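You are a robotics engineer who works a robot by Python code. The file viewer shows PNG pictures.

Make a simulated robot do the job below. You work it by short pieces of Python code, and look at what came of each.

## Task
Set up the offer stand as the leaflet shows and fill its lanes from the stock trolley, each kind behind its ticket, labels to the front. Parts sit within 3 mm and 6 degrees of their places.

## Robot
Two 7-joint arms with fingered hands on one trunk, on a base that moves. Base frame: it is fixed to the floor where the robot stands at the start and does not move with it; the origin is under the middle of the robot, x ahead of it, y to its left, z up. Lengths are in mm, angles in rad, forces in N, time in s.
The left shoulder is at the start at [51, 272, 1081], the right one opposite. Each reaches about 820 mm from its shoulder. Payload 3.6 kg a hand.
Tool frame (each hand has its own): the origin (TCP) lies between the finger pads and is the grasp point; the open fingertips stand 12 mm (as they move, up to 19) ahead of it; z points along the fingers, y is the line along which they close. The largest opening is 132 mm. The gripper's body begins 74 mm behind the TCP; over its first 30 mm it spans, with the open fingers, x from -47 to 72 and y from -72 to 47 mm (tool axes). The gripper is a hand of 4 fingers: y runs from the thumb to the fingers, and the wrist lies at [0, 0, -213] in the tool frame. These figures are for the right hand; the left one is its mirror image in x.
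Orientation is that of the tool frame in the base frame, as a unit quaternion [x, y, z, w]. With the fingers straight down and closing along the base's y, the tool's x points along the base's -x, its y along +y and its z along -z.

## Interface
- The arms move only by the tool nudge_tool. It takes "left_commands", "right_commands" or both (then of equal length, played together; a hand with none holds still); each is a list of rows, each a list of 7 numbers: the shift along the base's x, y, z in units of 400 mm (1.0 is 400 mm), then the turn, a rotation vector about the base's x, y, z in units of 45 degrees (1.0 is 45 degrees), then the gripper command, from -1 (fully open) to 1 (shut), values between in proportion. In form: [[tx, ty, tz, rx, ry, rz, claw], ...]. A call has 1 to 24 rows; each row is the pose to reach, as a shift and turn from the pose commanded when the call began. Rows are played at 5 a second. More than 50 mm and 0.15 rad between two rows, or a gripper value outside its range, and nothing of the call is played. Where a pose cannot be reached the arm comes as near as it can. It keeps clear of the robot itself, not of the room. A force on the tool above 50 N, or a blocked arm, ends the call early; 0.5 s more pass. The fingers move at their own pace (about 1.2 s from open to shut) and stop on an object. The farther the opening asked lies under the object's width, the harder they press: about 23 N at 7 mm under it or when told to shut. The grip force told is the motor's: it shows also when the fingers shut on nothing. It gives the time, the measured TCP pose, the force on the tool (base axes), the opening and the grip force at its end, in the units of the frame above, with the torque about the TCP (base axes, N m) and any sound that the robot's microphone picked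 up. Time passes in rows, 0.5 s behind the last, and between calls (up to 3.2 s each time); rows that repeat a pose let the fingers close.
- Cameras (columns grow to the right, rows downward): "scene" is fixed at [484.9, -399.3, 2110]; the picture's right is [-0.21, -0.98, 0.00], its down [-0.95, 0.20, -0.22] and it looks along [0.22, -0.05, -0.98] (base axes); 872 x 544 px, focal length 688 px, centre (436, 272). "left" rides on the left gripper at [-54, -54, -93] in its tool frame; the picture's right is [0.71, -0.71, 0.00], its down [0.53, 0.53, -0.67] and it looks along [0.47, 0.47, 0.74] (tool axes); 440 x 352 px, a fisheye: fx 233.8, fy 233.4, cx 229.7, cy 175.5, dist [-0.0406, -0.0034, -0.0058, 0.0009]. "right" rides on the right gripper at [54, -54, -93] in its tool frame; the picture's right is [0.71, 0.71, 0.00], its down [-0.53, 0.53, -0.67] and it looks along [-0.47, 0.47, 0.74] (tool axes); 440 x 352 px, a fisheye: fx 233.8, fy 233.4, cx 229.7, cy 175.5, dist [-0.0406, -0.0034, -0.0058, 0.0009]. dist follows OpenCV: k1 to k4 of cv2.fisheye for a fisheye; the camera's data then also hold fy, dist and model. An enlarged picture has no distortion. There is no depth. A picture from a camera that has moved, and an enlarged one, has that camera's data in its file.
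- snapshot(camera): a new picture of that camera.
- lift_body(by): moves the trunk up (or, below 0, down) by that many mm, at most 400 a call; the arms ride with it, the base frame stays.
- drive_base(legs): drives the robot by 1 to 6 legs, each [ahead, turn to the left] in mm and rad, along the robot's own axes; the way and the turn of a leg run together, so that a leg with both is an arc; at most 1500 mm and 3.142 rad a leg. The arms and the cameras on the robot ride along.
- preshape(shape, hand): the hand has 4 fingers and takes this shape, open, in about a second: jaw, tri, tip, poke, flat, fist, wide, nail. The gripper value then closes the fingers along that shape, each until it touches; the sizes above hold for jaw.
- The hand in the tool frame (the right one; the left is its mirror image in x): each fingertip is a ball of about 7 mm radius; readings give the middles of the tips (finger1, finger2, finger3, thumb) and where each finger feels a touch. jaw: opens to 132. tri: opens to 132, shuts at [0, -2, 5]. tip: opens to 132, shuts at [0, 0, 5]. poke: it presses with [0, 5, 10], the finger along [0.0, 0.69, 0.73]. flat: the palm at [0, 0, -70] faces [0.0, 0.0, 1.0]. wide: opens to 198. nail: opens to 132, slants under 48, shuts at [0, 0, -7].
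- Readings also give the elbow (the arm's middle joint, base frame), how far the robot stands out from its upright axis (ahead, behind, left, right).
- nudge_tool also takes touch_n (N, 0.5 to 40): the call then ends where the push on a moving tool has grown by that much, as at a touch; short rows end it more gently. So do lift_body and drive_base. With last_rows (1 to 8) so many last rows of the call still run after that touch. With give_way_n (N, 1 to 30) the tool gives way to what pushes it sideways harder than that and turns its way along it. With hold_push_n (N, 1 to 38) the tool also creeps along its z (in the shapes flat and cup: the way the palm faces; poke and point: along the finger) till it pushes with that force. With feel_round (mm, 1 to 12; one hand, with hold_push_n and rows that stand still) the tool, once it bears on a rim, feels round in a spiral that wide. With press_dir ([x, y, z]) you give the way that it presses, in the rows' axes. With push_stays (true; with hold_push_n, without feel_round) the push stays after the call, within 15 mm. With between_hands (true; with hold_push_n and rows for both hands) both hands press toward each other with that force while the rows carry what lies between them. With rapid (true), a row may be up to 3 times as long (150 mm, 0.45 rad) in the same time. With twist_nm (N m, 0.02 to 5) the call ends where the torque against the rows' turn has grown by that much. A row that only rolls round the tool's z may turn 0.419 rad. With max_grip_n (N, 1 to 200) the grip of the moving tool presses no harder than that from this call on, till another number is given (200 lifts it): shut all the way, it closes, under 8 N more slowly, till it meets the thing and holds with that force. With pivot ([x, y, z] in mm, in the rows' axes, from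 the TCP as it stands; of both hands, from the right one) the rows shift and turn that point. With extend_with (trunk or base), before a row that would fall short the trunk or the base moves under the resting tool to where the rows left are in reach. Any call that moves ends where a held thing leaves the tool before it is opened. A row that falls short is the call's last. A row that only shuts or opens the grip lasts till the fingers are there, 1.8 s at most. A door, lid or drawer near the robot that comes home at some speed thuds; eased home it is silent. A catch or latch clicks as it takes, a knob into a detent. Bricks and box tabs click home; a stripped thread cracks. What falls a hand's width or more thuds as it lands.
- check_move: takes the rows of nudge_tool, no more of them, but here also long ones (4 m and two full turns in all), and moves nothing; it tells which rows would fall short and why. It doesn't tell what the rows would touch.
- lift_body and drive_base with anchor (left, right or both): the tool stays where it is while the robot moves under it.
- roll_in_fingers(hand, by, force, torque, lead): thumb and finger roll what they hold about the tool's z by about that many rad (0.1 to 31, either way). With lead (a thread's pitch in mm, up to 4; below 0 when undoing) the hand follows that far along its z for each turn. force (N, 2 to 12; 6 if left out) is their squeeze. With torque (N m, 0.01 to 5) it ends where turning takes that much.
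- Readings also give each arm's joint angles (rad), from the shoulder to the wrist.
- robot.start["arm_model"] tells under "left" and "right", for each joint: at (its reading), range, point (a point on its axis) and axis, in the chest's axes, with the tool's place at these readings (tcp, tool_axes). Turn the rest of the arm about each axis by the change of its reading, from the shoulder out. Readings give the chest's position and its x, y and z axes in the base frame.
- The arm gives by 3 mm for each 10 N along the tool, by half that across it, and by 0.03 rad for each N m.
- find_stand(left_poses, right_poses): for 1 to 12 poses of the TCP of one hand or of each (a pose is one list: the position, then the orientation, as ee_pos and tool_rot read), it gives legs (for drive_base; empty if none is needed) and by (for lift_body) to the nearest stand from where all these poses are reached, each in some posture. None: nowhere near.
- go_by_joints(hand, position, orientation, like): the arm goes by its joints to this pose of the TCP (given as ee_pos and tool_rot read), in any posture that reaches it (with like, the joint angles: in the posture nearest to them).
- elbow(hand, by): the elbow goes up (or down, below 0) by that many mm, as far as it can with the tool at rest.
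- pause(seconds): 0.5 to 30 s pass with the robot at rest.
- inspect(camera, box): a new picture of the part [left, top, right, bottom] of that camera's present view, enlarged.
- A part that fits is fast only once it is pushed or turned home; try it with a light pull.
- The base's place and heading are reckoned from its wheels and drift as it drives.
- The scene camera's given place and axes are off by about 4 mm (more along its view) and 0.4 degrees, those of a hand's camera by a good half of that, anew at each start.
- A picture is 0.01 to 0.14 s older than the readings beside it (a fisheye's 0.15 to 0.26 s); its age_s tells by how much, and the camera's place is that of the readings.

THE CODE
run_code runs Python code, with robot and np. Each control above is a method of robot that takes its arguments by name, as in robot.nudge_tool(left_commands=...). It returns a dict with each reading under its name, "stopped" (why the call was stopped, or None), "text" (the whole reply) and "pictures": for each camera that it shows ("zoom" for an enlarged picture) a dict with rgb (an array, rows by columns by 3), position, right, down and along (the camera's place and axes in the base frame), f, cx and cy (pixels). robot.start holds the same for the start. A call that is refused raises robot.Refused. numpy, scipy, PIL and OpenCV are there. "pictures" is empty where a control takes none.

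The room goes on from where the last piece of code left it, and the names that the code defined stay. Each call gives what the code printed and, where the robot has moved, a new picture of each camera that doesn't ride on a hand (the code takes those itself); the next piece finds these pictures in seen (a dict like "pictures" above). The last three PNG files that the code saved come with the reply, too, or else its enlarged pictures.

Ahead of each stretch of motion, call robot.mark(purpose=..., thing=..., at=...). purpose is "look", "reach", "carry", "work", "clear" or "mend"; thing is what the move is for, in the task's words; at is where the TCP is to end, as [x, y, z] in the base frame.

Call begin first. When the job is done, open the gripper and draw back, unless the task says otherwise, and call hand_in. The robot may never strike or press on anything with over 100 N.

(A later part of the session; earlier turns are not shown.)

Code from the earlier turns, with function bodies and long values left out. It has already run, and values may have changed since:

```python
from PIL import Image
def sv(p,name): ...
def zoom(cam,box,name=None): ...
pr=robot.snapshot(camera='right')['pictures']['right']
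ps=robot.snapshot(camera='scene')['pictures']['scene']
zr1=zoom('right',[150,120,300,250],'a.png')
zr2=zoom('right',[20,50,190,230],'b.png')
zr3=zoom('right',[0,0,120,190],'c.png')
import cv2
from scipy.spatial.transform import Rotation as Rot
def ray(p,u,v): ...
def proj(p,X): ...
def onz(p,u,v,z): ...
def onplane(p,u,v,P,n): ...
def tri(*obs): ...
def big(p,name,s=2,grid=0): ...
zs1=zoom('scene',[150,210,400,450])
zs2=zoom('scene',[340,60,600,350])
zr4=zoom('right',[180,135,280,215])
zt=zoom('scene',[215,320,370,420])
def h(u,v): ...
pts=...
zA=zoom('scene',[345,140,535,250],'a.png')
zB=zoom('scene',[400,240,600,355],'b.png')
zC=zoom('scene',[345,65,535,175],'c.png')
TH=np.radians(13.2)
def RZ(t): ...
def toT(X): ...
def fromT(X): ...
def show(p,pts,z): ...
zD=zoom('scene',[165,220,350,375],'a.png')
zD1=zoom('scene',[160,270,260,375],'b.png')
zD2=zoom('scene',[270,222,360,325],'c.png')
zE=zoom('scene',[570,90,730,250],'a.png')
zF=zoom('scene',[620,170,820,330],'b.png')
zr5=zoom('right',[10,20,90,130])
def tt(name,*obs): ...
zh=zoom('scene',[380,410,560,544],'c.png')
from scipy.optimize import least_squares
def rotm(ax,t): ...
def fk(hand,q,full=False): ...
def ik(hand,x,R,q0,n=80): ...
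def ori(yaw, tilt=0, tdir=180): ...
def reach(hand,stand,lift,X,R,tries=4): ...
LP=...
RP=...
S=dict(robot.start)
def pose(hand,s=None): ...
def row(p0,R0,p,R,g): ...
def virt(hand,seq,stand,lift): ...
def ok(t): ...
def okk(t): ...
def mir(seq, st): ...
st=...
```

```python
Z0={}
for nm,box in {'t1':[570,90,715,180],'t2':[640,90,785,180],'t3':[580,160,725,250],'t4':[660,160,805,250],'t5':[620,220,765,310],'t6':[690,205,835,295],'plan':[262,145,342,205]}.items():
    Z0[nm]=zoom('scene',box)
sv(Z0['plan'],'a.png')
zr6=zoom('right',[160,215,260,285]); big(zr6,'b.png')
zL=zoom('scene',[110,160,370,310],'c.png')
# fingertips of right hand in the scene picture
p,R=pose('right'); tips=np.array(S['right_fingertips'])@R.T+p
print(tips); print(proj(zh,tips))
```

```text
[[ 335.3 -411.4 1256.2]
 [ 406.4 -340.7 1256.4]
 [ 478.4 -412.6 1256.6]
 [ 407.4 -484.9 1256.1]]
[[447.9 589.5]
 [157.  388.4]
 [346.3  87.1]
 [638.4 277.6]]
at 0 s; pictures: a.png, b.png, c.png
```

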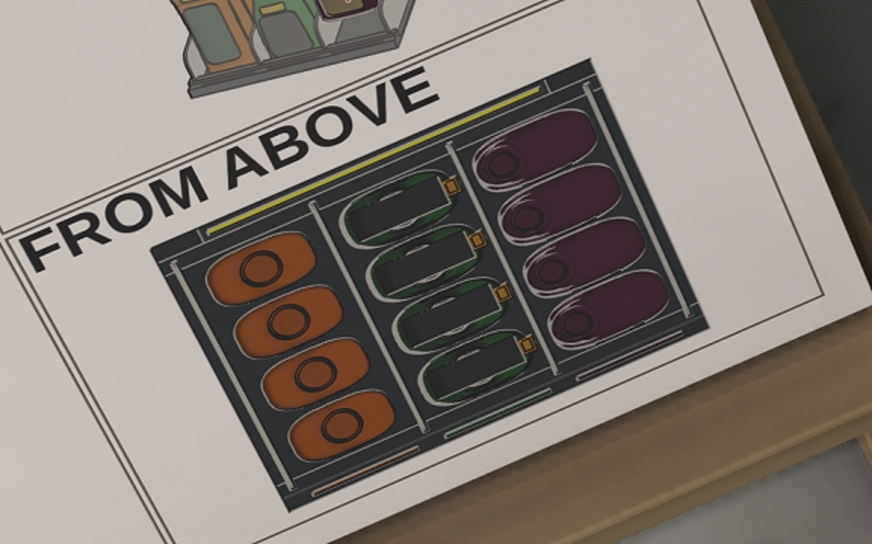

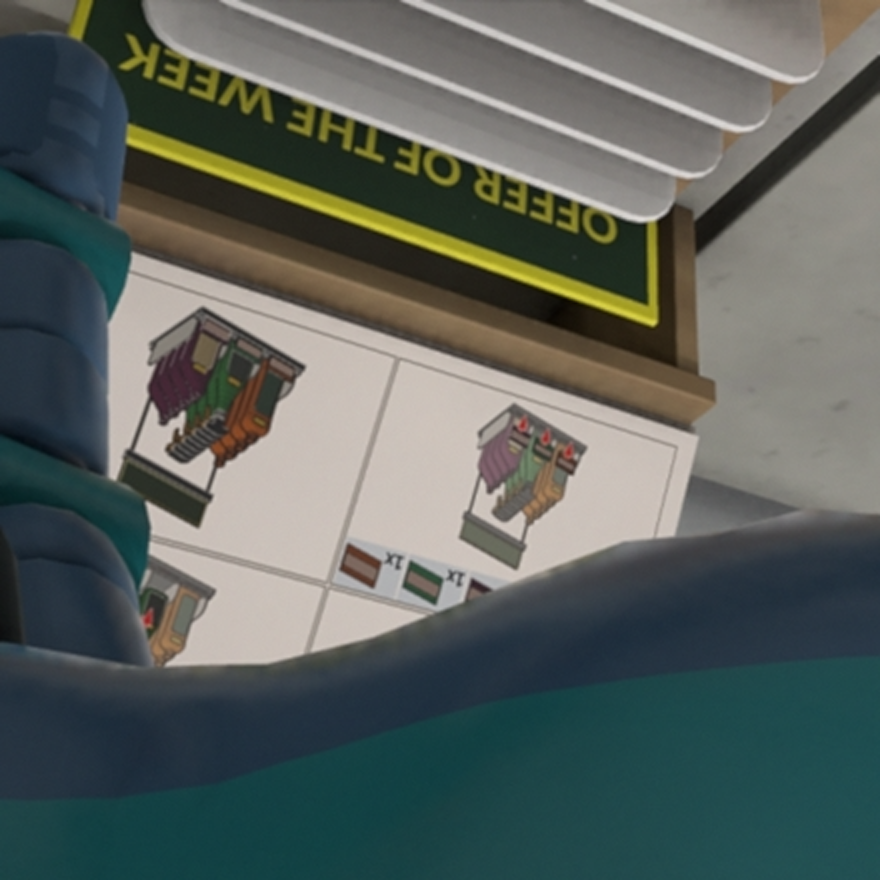

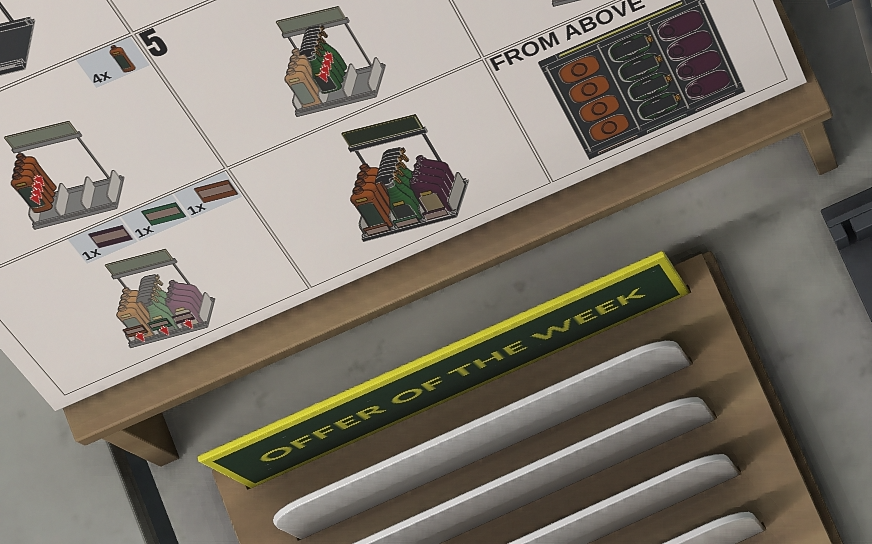

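```python
tt('board BL',(zL,53,411),(zr6,*h(697,435)))
tt('board grid',(zL,308,287),(zr6,*h(397,360)))
tt('board grid2',(zL,228,167),(zr6,*h(330,586)))
src=np.array([(174,262),(292,489),(313,202),(424,432),(449,142),(557,374),(586,84),(689,317)],float)
SL=[-535.7,-643.5,-751.4,-859.3]
dst=np.array([[(-l-500)*2.2,(830-a)*2.2] for l in SL for a in (783,553.5)])
H,_=cv2.findHomography(src,dst)
print(cv2.perspectiveTransform(src[None],H)[0]-dst)
im=cv2.warpPerspective(np.asarray(Z0['plan']['rgb']).astype(np.uint8),H,(880,700),flags=cv2.INTER_CUBIC)
im=np.clip(im.astype(float)*1.6,0,255).astype(np.uint8)
Image.fromarray(im).save('a.png')
def pl2T(u,v):
    q=cv2.perspectiveTransform(np.array([[[u,v]]],float),H)[0,0]; return np.array([830-q[1]/2.2,-500-q[0]/2.2])
for uv in [(261,269),(288,322),(315,374),(342,426),(451,186),(477,240),(503,293),(528,345),(500,164),(525,218),(550,271),(575,324)]: print(pl2T(*uv))
```

```text
board BL T [ 838.  -125.5  954.9] base [844.5  69.2 954.9] [0.1, 0.1]
board grid T [ 840.8 -267.9  962.5] base [879.7 -68.8 962.5] [1.0, 1.0]
board grid2 T [ 884.2 -268.1 1036.3] base [ 922.1  -59.1 1036.3] [2.2, 2.2]
[[-1.   0.5]
 [ 0.4 -0.4]
 [ 1.5  0.6]
 [-0.9  0.2]
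 [ 0.1 -1.6]
 [ 0.4 -0.2]
 [-0.6  0.5]
 [ 0.   0.4]]
[ 747.1 -589. ]
[ 694.6 -589.2]
[ 642.1 -589.8]
[ 588.7 -590.4]
[ 747.8 -739.3]
[ 694.8 -739.8]
[ 641.7 -740.6]
[ 589.  -741.1]
[ 748.4 -778.3]
[ 695.8 -778.5]
[ 643. -779.]
[ 589.5 -779.4]
at 0 s; pictures: a.png
```

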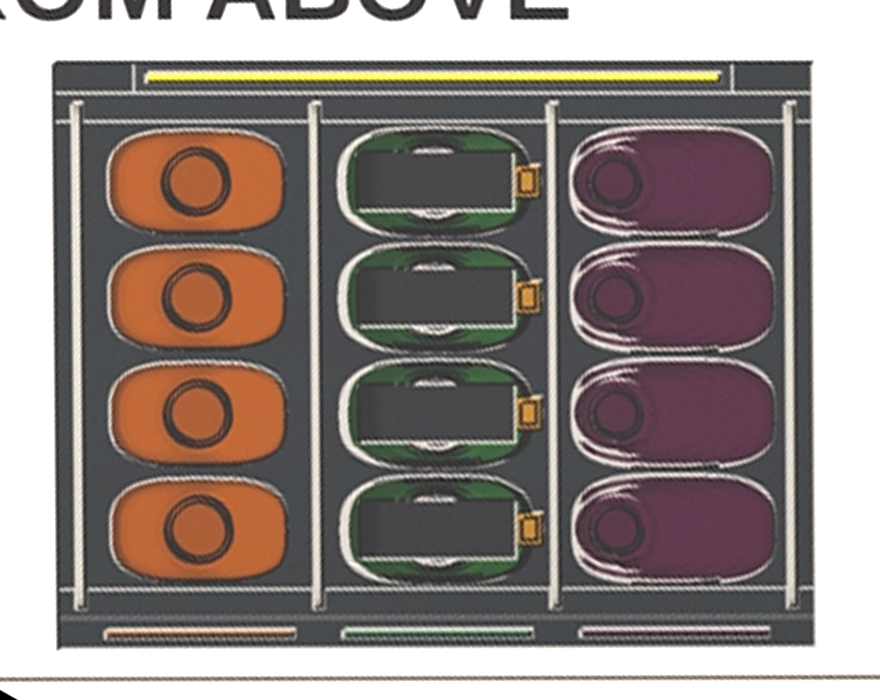

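```python
def upd(r,keys=()):
    global S
    for k,v in r.items():
        if k!='pictures': S[k]=v
    if r.get('stopped'): print('STOPPED:',r['stopped'])
    return r
def plan_drive(x):
    t1,d=x; R=150; h0=np.radians(-13.2)-0.003; h1=h0+t1; h2=np.radians(-7)
    p=toT([0,1.8,0])[:2]+d*np.array([np.cos(h1),np.sin(h1)])+R*np.array([np.sin(h2)-np.sin(h1),np.cos(h1)-np.cos(h2)])
    return p-np.array([142.5,-696.5]),h2-h1
sol=least_squares(lambda x:plan_drive(x)[0],[-1.3,550]).x; dh=plan_drive(sol)[1]
legs=[[0,float(sol[0])],[float(sol[1]),0],[float(150*dh),float(dh)]]
print(legs)
robot.mark(purpose='reach',thing='the dividers in the parts tray',at=list(fromT([560,-720,1232])))
r=upd(robot.drive_base(legs=legs)); print(r['text'])
```

```text
[[0, -1.3185884708693685], [552.2918633017042, 0], [214.46983267395254, 1.429798884493017]]
clock: 10.8
left_ee_pos: [726.1, -621.3, 1232.0]
left_tool_rot: [-0.057, 0.998, 0.0, -0.001]
left_contact_force: [0.2, -0.6, -0.6]
left_ft_torque: [0.02, -0.02, 0.03]
left_grip_width: 131.9
left_grasp_force: 0.0
left_shape: jaw
left_fingertips: [[-73.0, 0.0, 4.8], [0.3, 74.2, 6.1], [72.7, 0.0, 4.3], [0.3, -72.7, 4.4]]
left_joint angles: [2.464, 0.476, -1.48, 0.812, -0.833, 2.012, -0.569]
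left_elbow: [546.8, -439.8, 1308.0]
right_ee_pos: [763.2, -1055.4, 1261.4]
right_tool_rot: [-0.057, 0.998, 0.001, -0.003]
right_contact_force: [0.3, 0.1, -0.1]
right_ft_torque: [-0.02, -0.02, 0.0]
right_grip_width: 131.8
right_grasp_force: 0.1
right_shape: jaw
right_fingertips: [[72.0, 0.9, 5.4], [0.9, 71.6, 5.1], [-71.1, -0.3, 5.0], [-0.1, -72.6, 5.6]]
right_joint angles: [2.819, 1.161, -2.438, 1.03, -0.73, 2.014, 1.709]
right_elbow: [515.5, -1099.3, 1334.7]
trunk travel left (down, up): [-325.0, 351.0]
robot x, y, heading: [315.5, -692.6, 0.108]
stands out: [500.0, 257.0, 338.0, 501.0]
chest position: [330.2, -690.7, 1047.9]
chest axes: [[0.9904, 0.1129, -0.0792], [-0.1133, 0.9936, -0.0001], [0.0787, 0.009, 0.9969]]
at 11 s; pictures: scene
```

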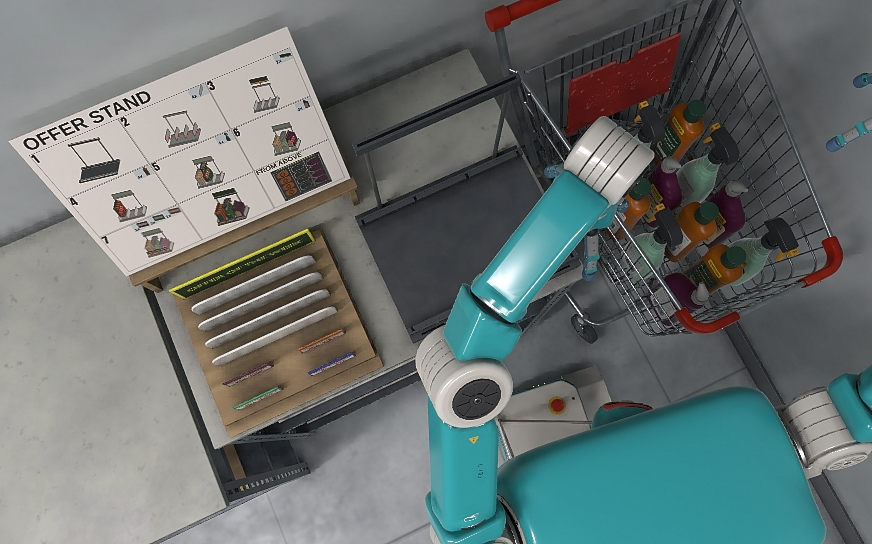

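```python
S1=dict(S)
pl1=robot.snapshot(camera='left')['pictures']['left']; big(pl1,'a.png')
pr1=robot.snapshot(camera='right')['pictures']['right']; big(pr1,'b.png')
zM=zoom('scene',[490,340,640,440],'c.png')
print(toT([315.5,-692.6,0]))
```

```text
[ 149.  -746.3    0. ]
at 11 s; pictures: a.png, b.png, c.png
```

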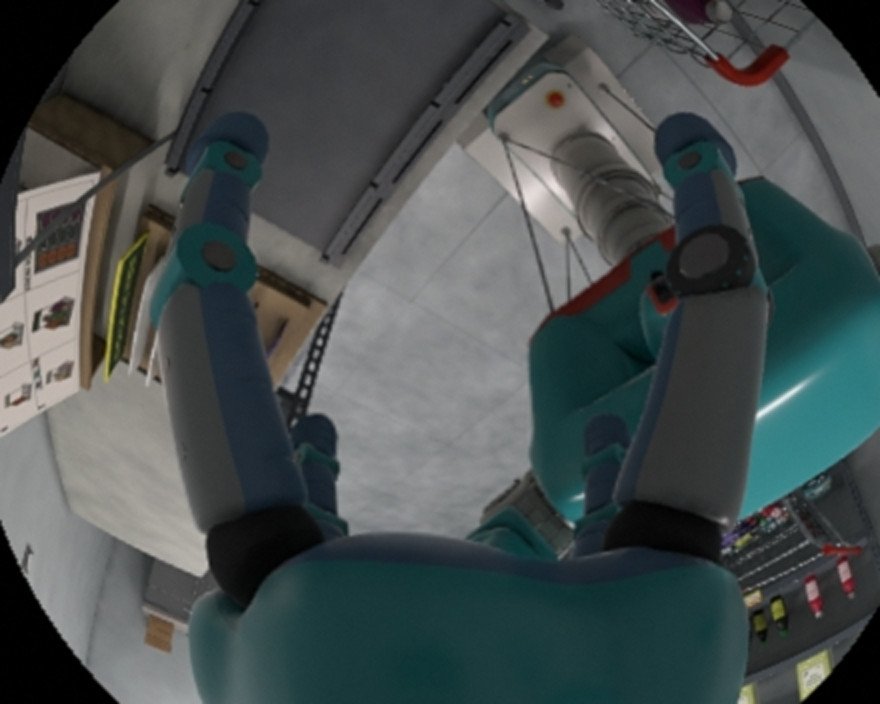

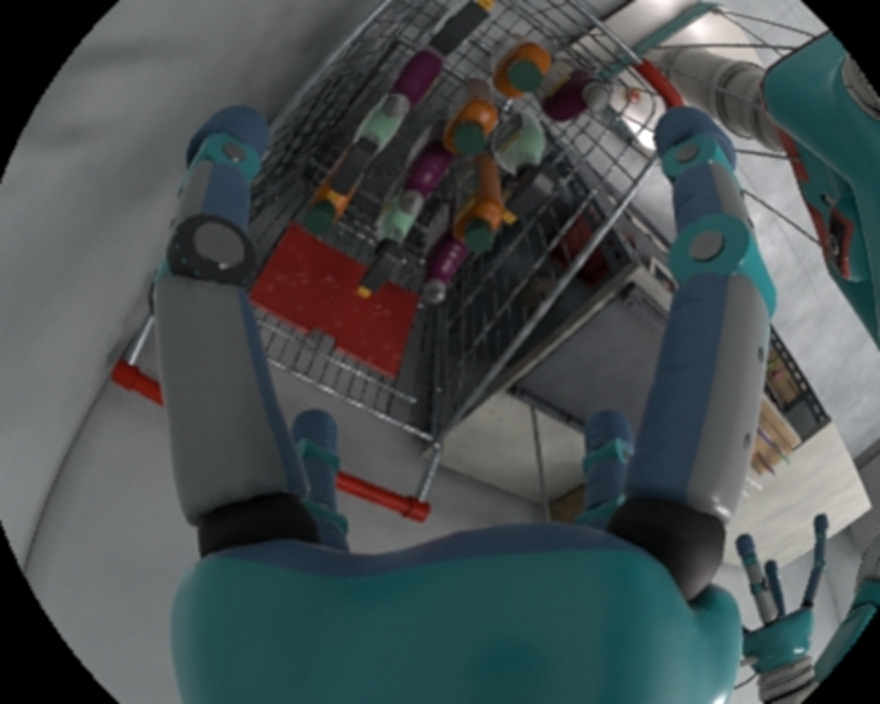

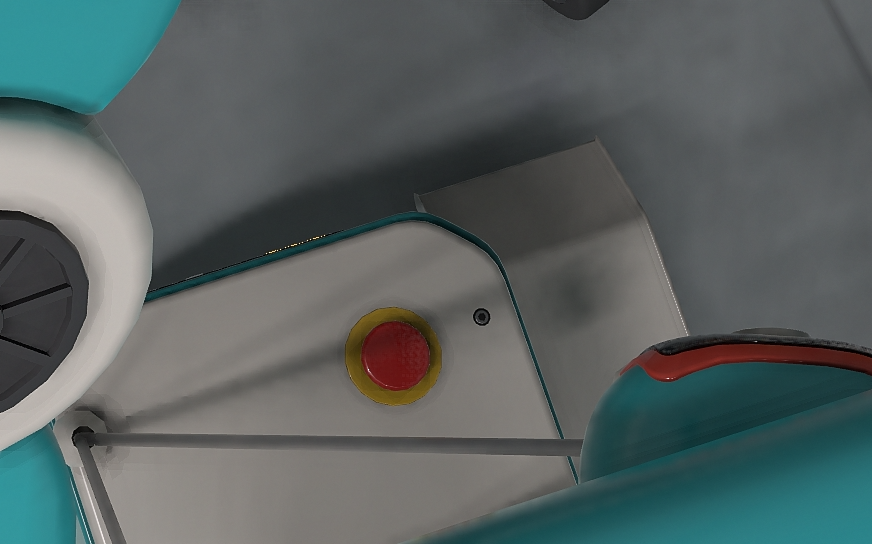

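```python
def rob2b(v,s=None):
    s=s or S; x,y,hd=s['robot x, y, heading']; return RZ(hd)@np.array(v,float)+[x,y,0]
print('FR seen',toT(onz(zM,597,138,90)),'expected',toT(rob2b([245,-224,90])), 'start seen',onz(zh,127,478,90))
print('estop seen',toT(onz(zM,396,356,238)),'expected',toT(rob2b([174.5,-53,238])))
zl1=zoom('left',[150,0,290,140]); big(zl1,'a.png')
zl2=zoom('left',[60,0,160,100]); big(zl2,'b.png')
zr7=zoom('right',[140,0,320,170]); big(zr7,'c.png')
```

```text
FR seen [ 346.2 -994.8   90. ] expected [ 364.8 -998.6   90. ] start seen [ 246.3 -229.1   90. ]
estop seen [ 296.8 -819.   238. ] expected [ 315.7 -820.3  238. ]
at 11 s; pictures: a.png, b.png, c.png
```

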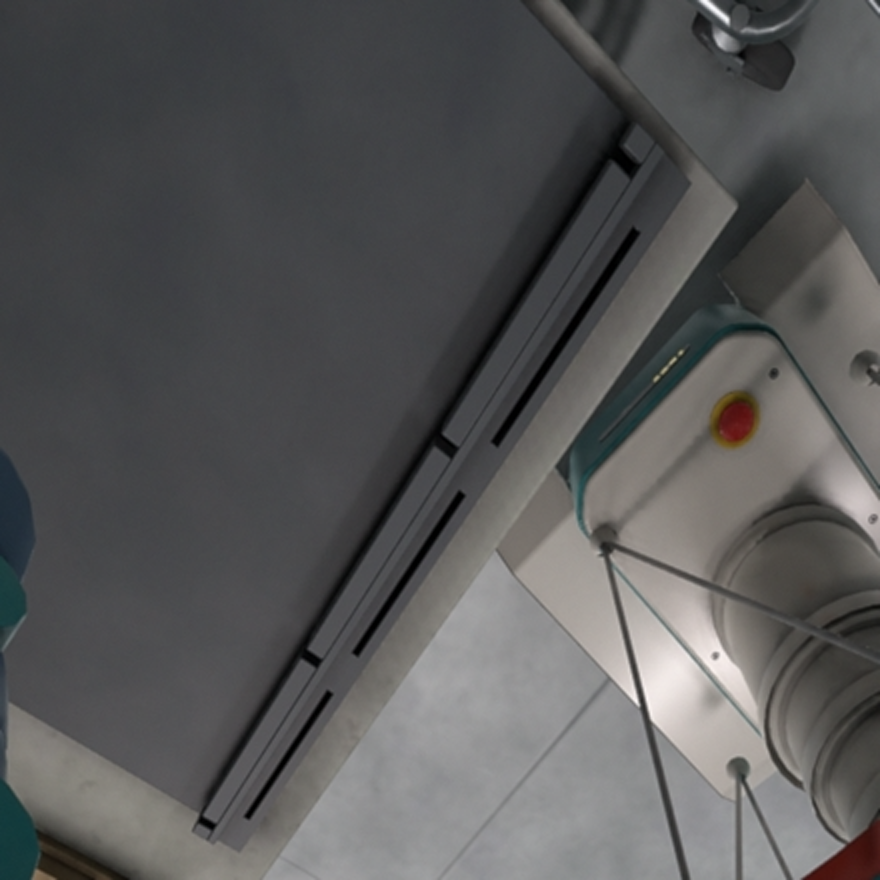

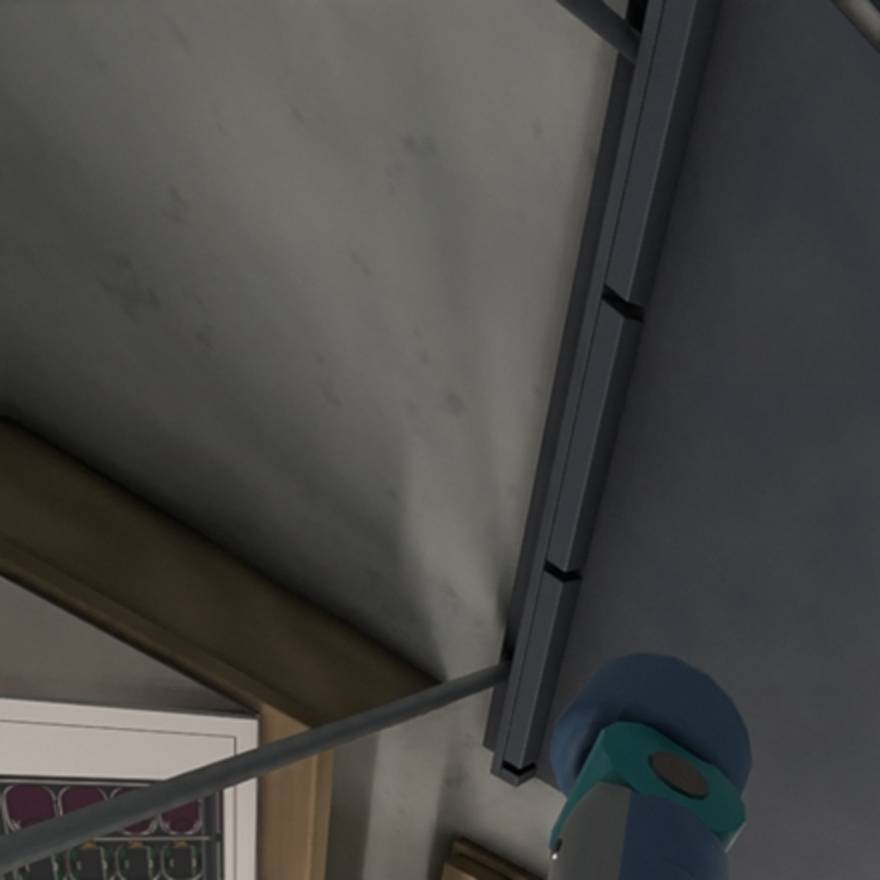

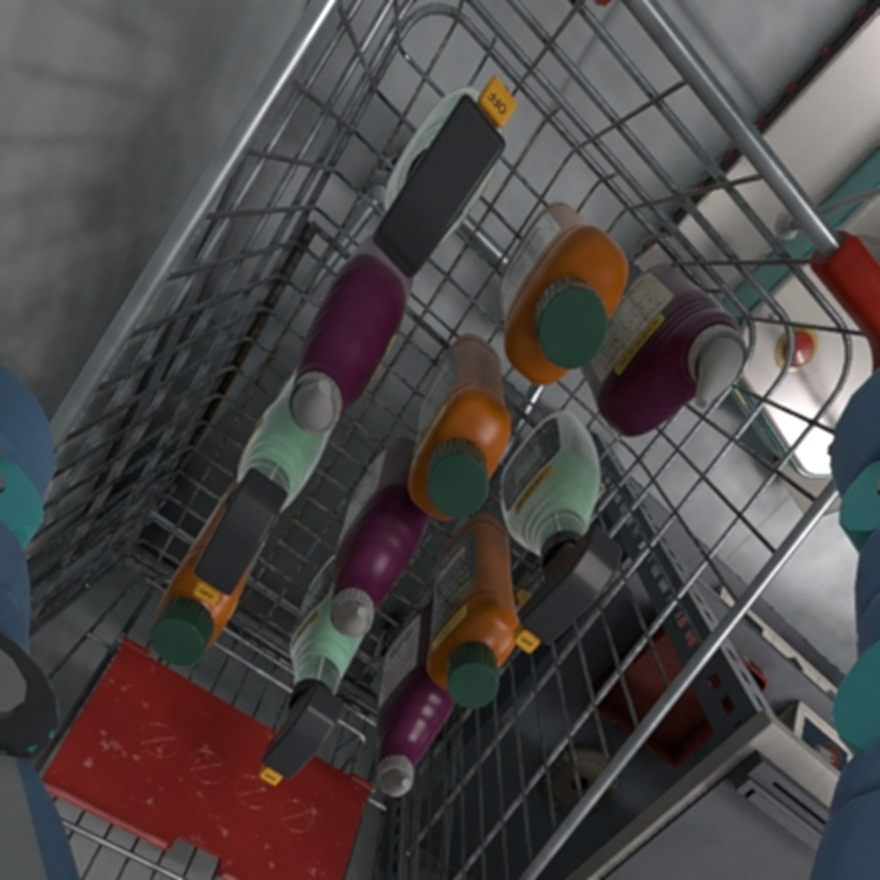

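```python
# correspondences: stand features seen in the scene (start) and by the left camera now
C=[((zB,93,428),(zl1,*h(245,814))),((zB,96,437),(zl1,*h(251,819))),((zB,279,343),(zl1,*h(327,690))),((zB,283,351),(zl1,*h(334,694))),
((zB,327,320),(zl1,*h(352,653))),((zB,331,328),(zl1,*h(360,657))),((zB,511,235),(zl1,*h(458,490))),((zB,514,243),(zl1,*h(466,495))),
((zB,557,213),(zl1,*h(492,442))),((zB,561,221),(zl1,*h(500,447))),((zB,738,129),(zl1,*h(634,227))),((zB,742,137),(zl1,*h(642,233)))]
for z in (860,868,876):
    A=np.array([toT(onz(*c[0],z)) for c in C]);B=np.array([toT(onz(*c[1],z)) for c in C])
    print(z,(B-A)[[0,3,4,7,8,11],:2].tolist() and np.round((B-A)[[0,3,4,7,8,11],:2],1).tolist())
def shifted(p,d):
    q=dict(p); q['position']=np.array(p['position'])+fromT(d); return q
zl1s=shifted(zl1,[-17,1,0])
tt('caster mount',(zB,808,354),(zl1s,*h(740,18)))
tt('wheel front',(zB,838,470),(zl1s,*h(782,88)))
print(toT(onz(zB,750,375,50)),toT(onz(zB,790,440,50)),toT(onz(zB,838,470,50)),toT(onz(zB,725,260,130)))
```

```text
860 [[7.4, 7.8], [9.7, 8.5], [9.7, 8.7], [12.0, 7.6], [11.7, 7.5], [13.9, 6.7]]
868 [[9.5, 2.5], [11.8, 4.1], [11.7, 4.6], [14.0, 4.4], [13.7, 4.5], [15.9, 4.7]]
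876 [[11.5, -2.8], [13.9, -0.2], [13.7, 0.4], [16.1, 1.2], [15.7, 1.6], [17.9, 2.7]]
caster mount T [  483.7 -1016.1   162.8] base [ 703.  -878.8  162.8] [2.9, 2.9]
wheel front T [  409.1 -1026.1    54.8] base [ 632.6 -905.6   54.8] [2.5, 2.5]
[  492.  -1005.4    50. ] [  440.2 -1009.4    50. ] [  407.8 -1029.5    50. ] [  563.8 -1006.8   130. ]
at 11 s; pictures: none, as the robot has not moved
```

```python
r=upd(robot.drive_base(legs=[[15,0.115],[70,0]])); print(r['robot x, y, heading'],toT([*r['robot x, y, heading'][:2],0]),np.degrees(r['robot x, y, heading'][2])-13.2)
r=upd(robot.lift_body(by=130)); print(r['text'])
pl2=robot.snapshot(camera='left')['pictures']['left']; big(pl2,'a.png')
zl3=zoom('left',[140,0,300,160]); big(zl3,'b.png')
zl4=zoom('left',[30,0,180,150]); big(zl4,'c.png')
```

```text
[395.3, -673.7, 0.228] [ 231.  -746.2    0. ] -0.13656227101722962
clock: 15.0
left_ee_pos: [799.5, -557.9, 1360.5]
left_tool_rot: [-0.115, 0.993, -0.001, -0.001]
left_contact_force: [-0.1, -0.2, -0.8]
left_ft_torque: [-0.02, 0.0, 0.05]
left_grip_width: 131.9
left_grasp_force: 0.0
left_shape: jaw
left_fingertips: [[-73.0, 0.0, 4.8], [0.3, 74.2, 6.1], [72.7, 0.0, 4.3], [0.3, -72.7, 4.4]]
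left_joint angles: [2.416, 0.428, -1.543, 0.726, -0.806, 2.011, -0.642]
left_elbow: [590.0, -410.2, 1434.2]
right_ee_pos: [887.2, -984.8, 1389.4]
right_tool_rot: [-0.115, 0.993, 0.0, -0.002]
right_contact_force: [-0.8, -0.4, 0.4]
right_ft_torque: [0.04, 0.01, -0.03]
right_grip_width: 131.9
right_grasp_force: 0.1
right_shape: jaw
right_fingertips: [[72.0, 0.9, 5.4], [0.9, 71.6, 5.1], [-71.1, -0.3, 5.0], [-0.1, -72.6, 5.6]]
right_joint angles: [2.7, 1.122, -2.412, 0.972, -0.723, 2.011, 1.679]
right_elbow: [642.3, -1050.9, 1462.2]
trunk travel left (down, up): [-455.0, 221.0]
robot x, y, heading: [395.2, -673.7, 0.228]
stands out: [500.0, 260.0, 340.0, 494.0]
chest position: [400.5, -675.7, 1177.9]
chest axes: [[0.9738, 0.2265, -0.0207], [-0.2266, 0.974, 0.0001], [0.0202, 0.0046, 0.9998]]
at 15 s; pictures: scene, a.png, b.png, c.png
```

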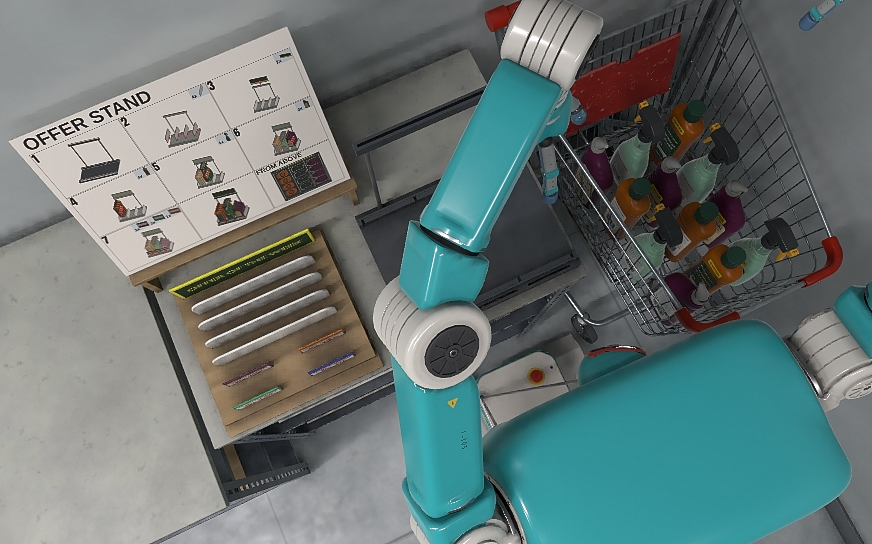

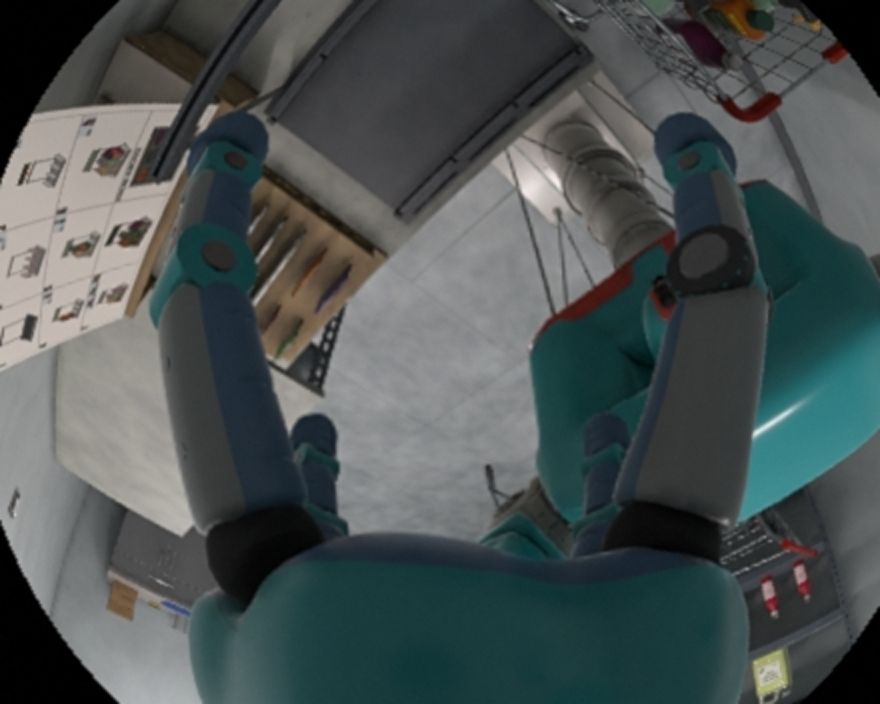

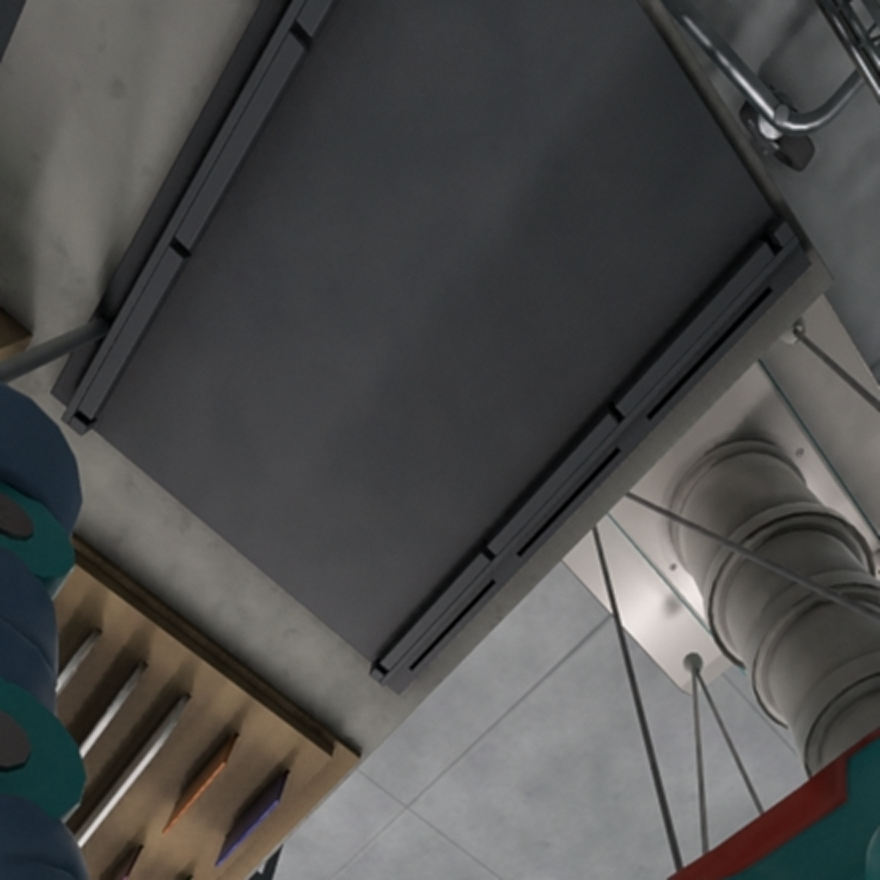

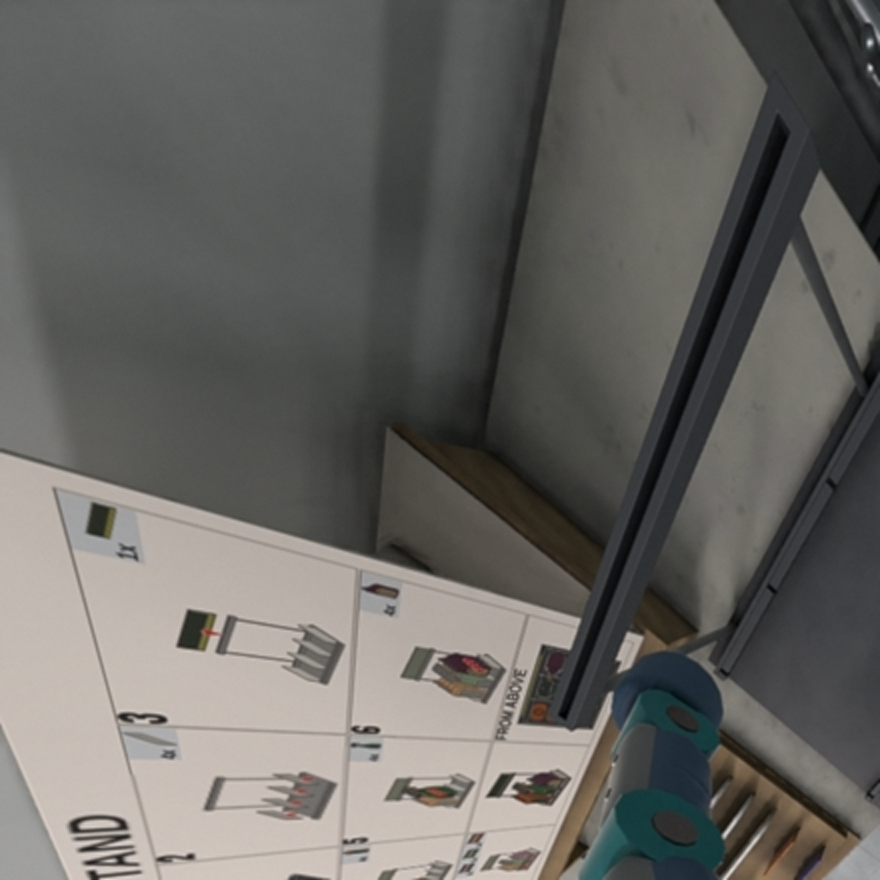

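```python
# ---- bundle adjustment: W = table-aligned frame fixed by the stand
PAR={} # name: [value, prior mean, prior sd]
def par(n,v,sd): PAR[n]=[float(v),float(v),sd]
for c,(sp,sr) in {'scene':(5,0.007),'left':(2.5,0.004),'right':(2.5,0.004)}.items():
    for i in range(3): par(f'{c}_t{i}',0,sp); par(f'{c}_r{i}',0,sr)
def newstance(k,prev=None,sd=30,sdr=0.05):
    for n,s in (('x',sd),('y',sd),('h',sdr)): par(f'st{k}_{n}',PAR[f'st{prev}_{n}'][0] if prev is not None else 0,s)
for k in range(3): newstance(k)
AC,LC=668.3,-697.5
for n,v,sd in [('P',108,2),('zr',876,10),('zt',868,10),('hl',115.2,2),('hb',107.5,2),('nw',2.45,0.5),('ta',542,4),('tl',43,2),('tw',2,0.5),
   ('zh',1156,15),('ha',800,6),('hhl',132,4),('hw',2.5,0.5),('zy',880,10),('yl',-312,6),('ya',644.8,6),('yp',33.8,1),('yh',0,0.02),('yhl',115.2,2),('yw',2.4,0.5),('zd',940,10)]: par(n,v,sd)
def V(): return {k:v[0] for k,v in PAR.items()}
PIV=np.array([AC,LC,0])
def b2w(X,k,v=None):
    v=v or V(); return (toT(X)-PIV)@RZ(v[f'st{k}_h']).T+PIV+[v[f'st{k}_x'],v[f'st{k}_y'],0]
def w2b(X,k,v=None):
    v=v or V(); return fromT((np.array(X,float)-PIV-[v[f'st{k}_x'],v[f'st{k}_y'],0])@RZ(v[f'st{k}_h'])+PIV)
def Rb2w(k,v=None):
    v=v or V(); return RZ(v[f'st{k}_h']-TH)
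def wcam(p,v=None):
    v=v or V(); c,k=p['cam'],p['st']
    M=np.stack([p['right'],p['down'],p['along']],1).astype(float); U,_,Vt=np.linalg.svd(M); M=U@Vt
    o=np.array(p['position'],float)+M@[v[f'{c}_t{i}'] for i in range(3)]
    M=Rb2w(k,v)@M@Rot.from_rotvec([v[f'{c}_r{i}'] for i in range(3)]).as_matrix()
    q=dict(p); q['position']=b2w(o,k,v); q['right'],q['down'],q['along']=M.T; return q
def tag(p,c,k): p['cam']=c; p['st']=k; return p
for p in (ps,zA,zB,zC,zD,zD1,zD2,zt,zs1,zs2,zE,zF,zL,*Z0.values()): tag(p,'scene',0)
for p in (pr,zr1,zr2,zr3,zr4,zr5,zr6): tag(p,'right',0)
for p in (pl1,zl1,zl2): tag(p,'left',1)
for p in (pr1,zr7): tag(p,'right',1)
for p in (pl2,zl3,zl4): tag(p,'left',2)
ST=2
def PT(n,v):
    t=n[0]
    if t=='ts': # ticket slot i(0..2), side s(+1 left), f(+1 back)
        _,i,s,f=n; return np.array([v['ta']+f*v['tw'],LC+(1-i)*v['P']+s*v['tl'],v['zt']])
    if t=='n': # notch i(0..3), end e(+1 back), side s, outer o (1 outer,0 inner)
        _,i,e,s,o=n; return np.array([AC+e*(v['hl'] if o else v['hb']),LC+(1.5-i)*v['P']+s*v['nw'],v['zr']])
    if t=='hs':
        _,s,f=n; return np.array([v['ha']+f*v['hw'],LC+s*v['hhl'],v['zh']])
    if t=='y': # tray slot i, side s, f
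        _,i,s,f=n; d=RZ(v['yh'])@[i*v['yp']+f*v['yw'],s*v['yhl'],0]; return np.array([v['ya'],v['yl'],v['zy']])+d
    if t=='f': return np.array([v[f'{n[1]}_{i}'] for i in range(3)])
OBS=[]
def ob(p,n,u,v_,sd=0.6): OBS.append((p,n,np.array([u,v_],float),sd))
def ob2(p,n,u,v_,sd=0.6): ob(p,n,*h(u,v_),sd)
def free(name,X,sd=30):
    for i in range(3): par(f'{name}_{i}',X[i],sd)
    return ('f',name)
EDG=[] # (pic, ptA, ptB, measured points, sd)
def solve(verbose=True):
    names=list(PAR); x0=np.array([PAR[n][0] for n in names]); mu=np.array([PAR[n][1] for n in names]); sd=np.array([PAR[n][2] for n in names])
    def res(x):
        v=dict(zip(names,x*sd)); cams={}; r=[]
        for p,n,uv,s in OBS:
            if id(p) not in cams: cams[id(p)]=wcam(p,v)
            r.append((proj(cams[id(p)],PT(n,v))[0]-uv)/s)
        for p,a,b,M,s in EDG:
            if id(p) not in cams: cams[id(p)]=wcam(p,v)
            A,B=proj(cams[id(p)],[PT(a,v),PT(b,v)]); d=(B-A)/np.linalg.norm(B-A)
            r.append(((M-A)@np.array([-d[1],d[0]]))/s)
        return np.concatenate(r+[x-mu/sd])
    s=least_squares(res,x0/sd,loss='soft_l1',f_scale=2.0)
    cov=np.linalg.inv(s.jac.T@s.jac); global SD
    SD=dict(zip(names,np.sqrt(np.diag(cov))*sd))
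    for n,x in zip(names,s.x*sd): PAR[n][0]=x
    if verbose:
        print('rms',np.sqrt(np.mean(s.fun**2)))
        print(', '.join(f'{n}={PAR[n][0]*(1000 if PAR[n][2]<0.1 else 1):.1f}±{SD[n]*(1000 if PAR[n][2]<0.1 else 1):.1f}' for n in names if not n[-2]=='_' or n.startswith('st')))
    return s
tsn=[('ts',i,s,f) for i in range(3) for s in (1,-1) for f in (1,-1)]
for n,c in zip(tsn,C): ob(zB,n,*c[0][1:],1.0); ob(zl1,n,*c[1][1:])
for i,q in enumerate([[(73,388),(83,384),(80,406),(90,400)],[(312,283),(323,278),(319,298),(330,293)],[(550,177),(561,172),(557,192),(568,187)],[(783,73),(794,68),(791,88),(801,83)]]):
    for (s,o),uv in zip([(1,1),(-1,1),(1,0),(-1,0)],q): ob(zA,('n',i,1,s,o),*uv,1.0)
for i,q in enumerate([[(46,403),(56,398),(53,421),(63,416)],[(280,293),(290,289),(288,311),(298,306)],[(511,187),(521,182),(519,204),(530,199)],[(738,81),(748,76),(747,98),(758,93)]]):
    for (s,o),uv in zip([(1,0),(-1,0),(1,1),(-1,1)],q): ob(zB,('n',i,-1,s,o),*uv,1.0)
for (s,f),uv in zip([(1,1),(1,-1),(-1,1),(-1,-1)],[(53,385),(58,398),(785,68),(791,81)]): ob(zC,('hs',s,f),*uv,1.0)
for i,uv in enumerate([(559,473),(520,386),(482,299),(443,213)]): ob(zD2,('y',i,-1,-1),*uv,1.5)
for i,uv in enumerate([(484,498),(448,409),(413,320),(378,233)]): ob(zD1,('y',i,1,-1),*uv,1.5)
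ob2(zr4,('y',0,-1,-1),62,386,1); ob2(zr4,('y',0,1,-1),658,647,1)
for n,uv in zip([('ts',i,s,0) for i in range(3) for s in (1,-1)],[(413,669),(493,581),(519,555),(618,451),(651,418),(770,291)]): ob2(zl3,n,*uv,1)
ob2(zl3,('n',1,1,0,1),172,241,1); ob2(zl3,('n',2,1,0,1),293,28,1); ob2(zl3,('n',1,-1,0,1),493,557,1); ob2(zl3,('n',2,-1,0,1),622,417,1)
ob2(zl2,('n',2,1,0,1),604,292,1); ob2(zl2,('n',1,1,0,1),546,566,1)
ob2(zl4,('hs',-1,0),783,118,1); ob2(zl4,('hs',1,0),564,717,1)
for k,(a,b) in pts.items():
    n=free(k,toT(tri((zt,*a),(zr4,*h(*b)))[0])); ob(zt,n,*a,2); ob2(zr4,n,*b,1)
s=solve()
def overlay(p,name,s=2,segs=None,ptsW=None,gain=1.5):
    im=cv2.resize(np.clip(np.asarray(p['rgb']).astype(float)*gain,0,255).astype(np.uint8),None,fx=s,fy=s,interpolation=cv2.INTER_CUBIC); c=wcam(p); v=V()
    if segs is None:
        segs=[]
        def quad(q): segs.extend([(PT(q[j],v),PT(q[(j+1)%4],v)) for j in range(4)])
        for i in range(3): quad([('ts',i,1,1),('ts',i,1,-1),('ts',i,-1,-1),('ts',i,-1,1)])
        for i in range(4):
            for e in (1,-1): quad([('n',i,e,1,1),('n',i,e,1,0),('n',i,e,-1,0),('n',i,e,-1,1)])
            quad([('y',i,1,1),('y',i,1,-1),('y',i,-1,-1),('y',i,-1,1)])
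        quad([('hs',1,1),('hs',1,-1),('hs',-1,-1),('hs',-1,1)])
    for A,B in segs:
        X=np.linspace(A,B,12)
        if ((X-c['position'])@c['along']).min()<5: continue
        uv=(proj(c,X)+0.5)*s-0.5
        if np.abs(uv).max()<1e4: cv2.polylines(im,[np.round(uv*16).astype(np.int32)],False,(255,0,0),1,cv2.LINE_AA,4)
    if ptsW is not None:
        for uv in (proj(c,ptsW)+0.5)*s-0.5: cv2.circle(im,tuple(np.round(uv*16).astype(int).tolist()),32,(0,255,255),-1,cv2.LINE_AA,4)
    Image.fromarray(im).save(name)
overlay(zl3,'a.png'); overlay(zl1,'b.png')
```

```text
rms 0.4515697645759067
Traceback (most recent call last):
  File "code27", line 88, in <module>
    s=solve()
  File "code27", line 70, in solve
    print(', '.join(f'{n}={PAR[n][0]*(1000 if PAR[n][2]<0.1 else 1):.1f}±{SD[n]*(1000 if PAR[n][2]<0.1 else 1):.1f}' for n in names if not n[-2]=='_' or n.startswith('st')))
          ~~~~~~~~~^^^^^^^^^^^^^^^^^^^^^^^^^^^^^^^^^^^^^^^^^^^^^^^^^^^^^^^^^^^^^^^^^^^^^^^^^^^^^^^^^^^^^^^^^^^^^^^^^^^^^^^^^^^^^^^^^^^^^^^^^^^^^^^^^^^^^^^^^^^^^^^^^^^^^^^^^
  File "code27", line 70, in <genexpr>
    print(', '.join(f'{n}={PAR[n][0]*(1000 if PAR[n][2]<0.1 else 1):.1f}±{SD[n]*(1000 if PAR[n][2]<0.1 else 1):.1f}' for n in names if not n[-2]=='_' or n.startswith('st')))
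                                                                                                                                           ~^^^^
IndexError: string index out of range
at 15 s; pictures: none, as the robot has not moved
```

```python
def solve(verbose=True,only=None):
    names=list(PAR); x0=np.array([PAR[n][0] for n in names]); mu=np.array([PAR[n][1] for n in names]); sd=np.array([PAR[n][2] for n in names])
    def res(x):
        v=dict(zip(names,x*sd)); cams={}; r=[]
        for p,n,uv,s in OBS:
            if id(p) not in cams: cams[id(p)]=wcam(p,v)
            r.append((proj(cams[id(p)],PT(n,v))[0]-uv)/s)
        for p,a,b,M,s in EDG:
            if id(p) not in cams: cams[id(p)]=wcam(p,v)
            A,B=proj(cams[id(p)],[PT(a,v),PT(b,v)]); d=(B-A)/np.linalg.norm(B-A)
            r.append(((M-A)@np.array([-d[1],d[0]]))/s)
        return np.concatenate(r+[x-mu/sd])
    s=least_squares(res,x0/sd,loss='soft_l1',f_scale=2.0,max_nfev=15)
    cov=np.linalg.inv(s.jac.T@s.jac); global SD
    SD=dict(zip(names,np.sqrt(np.diag(cov))*sd))
    for n,x in zip(names,s.x*sd): PAR[n][0]=x
    if verbose:
        print('rms',np.sqrt(np.mean(s.fun**2)))
        print(', '.join(f'{n}={PAR[n][0]*(1000 if PAR[n][2]<0.1 else 1):.1f}±{SD[n]*(1000 if PAR[n][2]<0.1 else 1):.1f}' for n in names if n[-2:] not in ('_0','_1','_2') and (only is None or n.startswith(only))))
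    return s
s=solve()
def overlay(p,name,s=2,segs=None,ptsW=None,gain=1.5):
    im=cv2.resize(np.clip(np.asarray(p['rgb']).astype(float)*gain,0,255).astype(np.uint8),None,fx=s,fy=s,interpolation=cv2.INTER_CUBIC); c=wcam(p); v=V()
    if segs is None:
        segs=[]
        def quad(q): segs.extend([(PT(q[j],v),PT(q[(j+1)%4],v)) for j in range(4)])
        for i in range(3): quad([('ts',i,1,1),('ts',i,1,-1),('ts',i,-1,-1),('ts',i,-1,1)])
        for i in range(4):
            for e in (1,-1): quad([('n',i,e,1,1),('n',i,e,1,0),('n',i,e,-1,0),('n',i,e,-1,1)])
            quad([('y',i,1,1),('y',i,1,-1),('y',i,-1,-1),('y',i,-1,1)])
        quad([('hs',1,1),('hs',1,-1),('hs',-1,-1),('hs',-1,1)])
    for A,B in segs:
        X=np.linspace(A,B,12)
        if ((X-c['position'])@c['along']).min()<5: continue
        uv=(proj(c,X)+0.5)*s-0.5
        if np.abs(uv).max()<1e4: cv2.polylines(im,[np.round(uv*16).astype(np.int32)],False,(255,0,0),1,cv2.LINE_AA,4)
    if ptsW is not None:
        for uv in (proj(c,ptsW)+0.5)*s-0.5: cv2.circle(im,tuple(np.round(uv*16).astype(int).tolist()),32,(0,255,255),-1,cv2.LINE_AA,4)
    Image.fromarray(im).save(name)
overlay(zl3,'a.png'); overlay(zl1,'b.png')
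print(b2w([*S['robot x, y, heading'][:2],0],2))
```

```text
rms 0.4515697595077016
scene_t0=-5.5±3.3, scene_r0=-3.0±2.4, scene_t1=-1.6±3.5, scene_r1=0.8±2.1, scene_t2=2.2±3.3, scene_r2=1.5±4.3, left_t0=0.2±2.5, left_r0=-0.8±2.5, left_t1=0.0±2.3, left_r1=0.9±3.3, left_t2=0.1±2.3, left_r2=1.0±3.4, right_t0=-0.3±2.3, right_r0=-0.2±3.5, right_t1=-0.1±2.3, right_r1=1.2±3.5, right_t2=-2.0±2.4, right_r2=0.7±3.4, st0_x=-0.9±3.7, st0_y=-4.5±3.2, st0_h=3.0±4.4, st1_x=-12.6±2.8, st1_y=-6.4±2.8, st1_h=-19.4±4.2, st2_x=-13.9±3.0, st2_y=-5.9±2.8, st2_h=-20.8±4.6, P=108.0±0.5, zr=871.7±3.4, zt=866.9±3.3, hl=115.3±0.5, hb=107.6±0.5, nw=2.4±0.1, ta=541.2±0.6, tl=42.8±0.2, tw=1.9±0.1, zh=1162.2±3.2, ha=796.1±1.3, hhl=131.0±0.7, hw=2.4±0.2, zy=876.3±4.2, yl=-311.6±1.5, ya=644.1±1.3, yp=33.8±0.2, yh=0.6±1.6, yhl=115.3±0.6, yw=2.4±0.5, zd=940.0±10.0
[ 216.1 -742.9    0. ]
at 15 s; pictures: a.png, b.png
```

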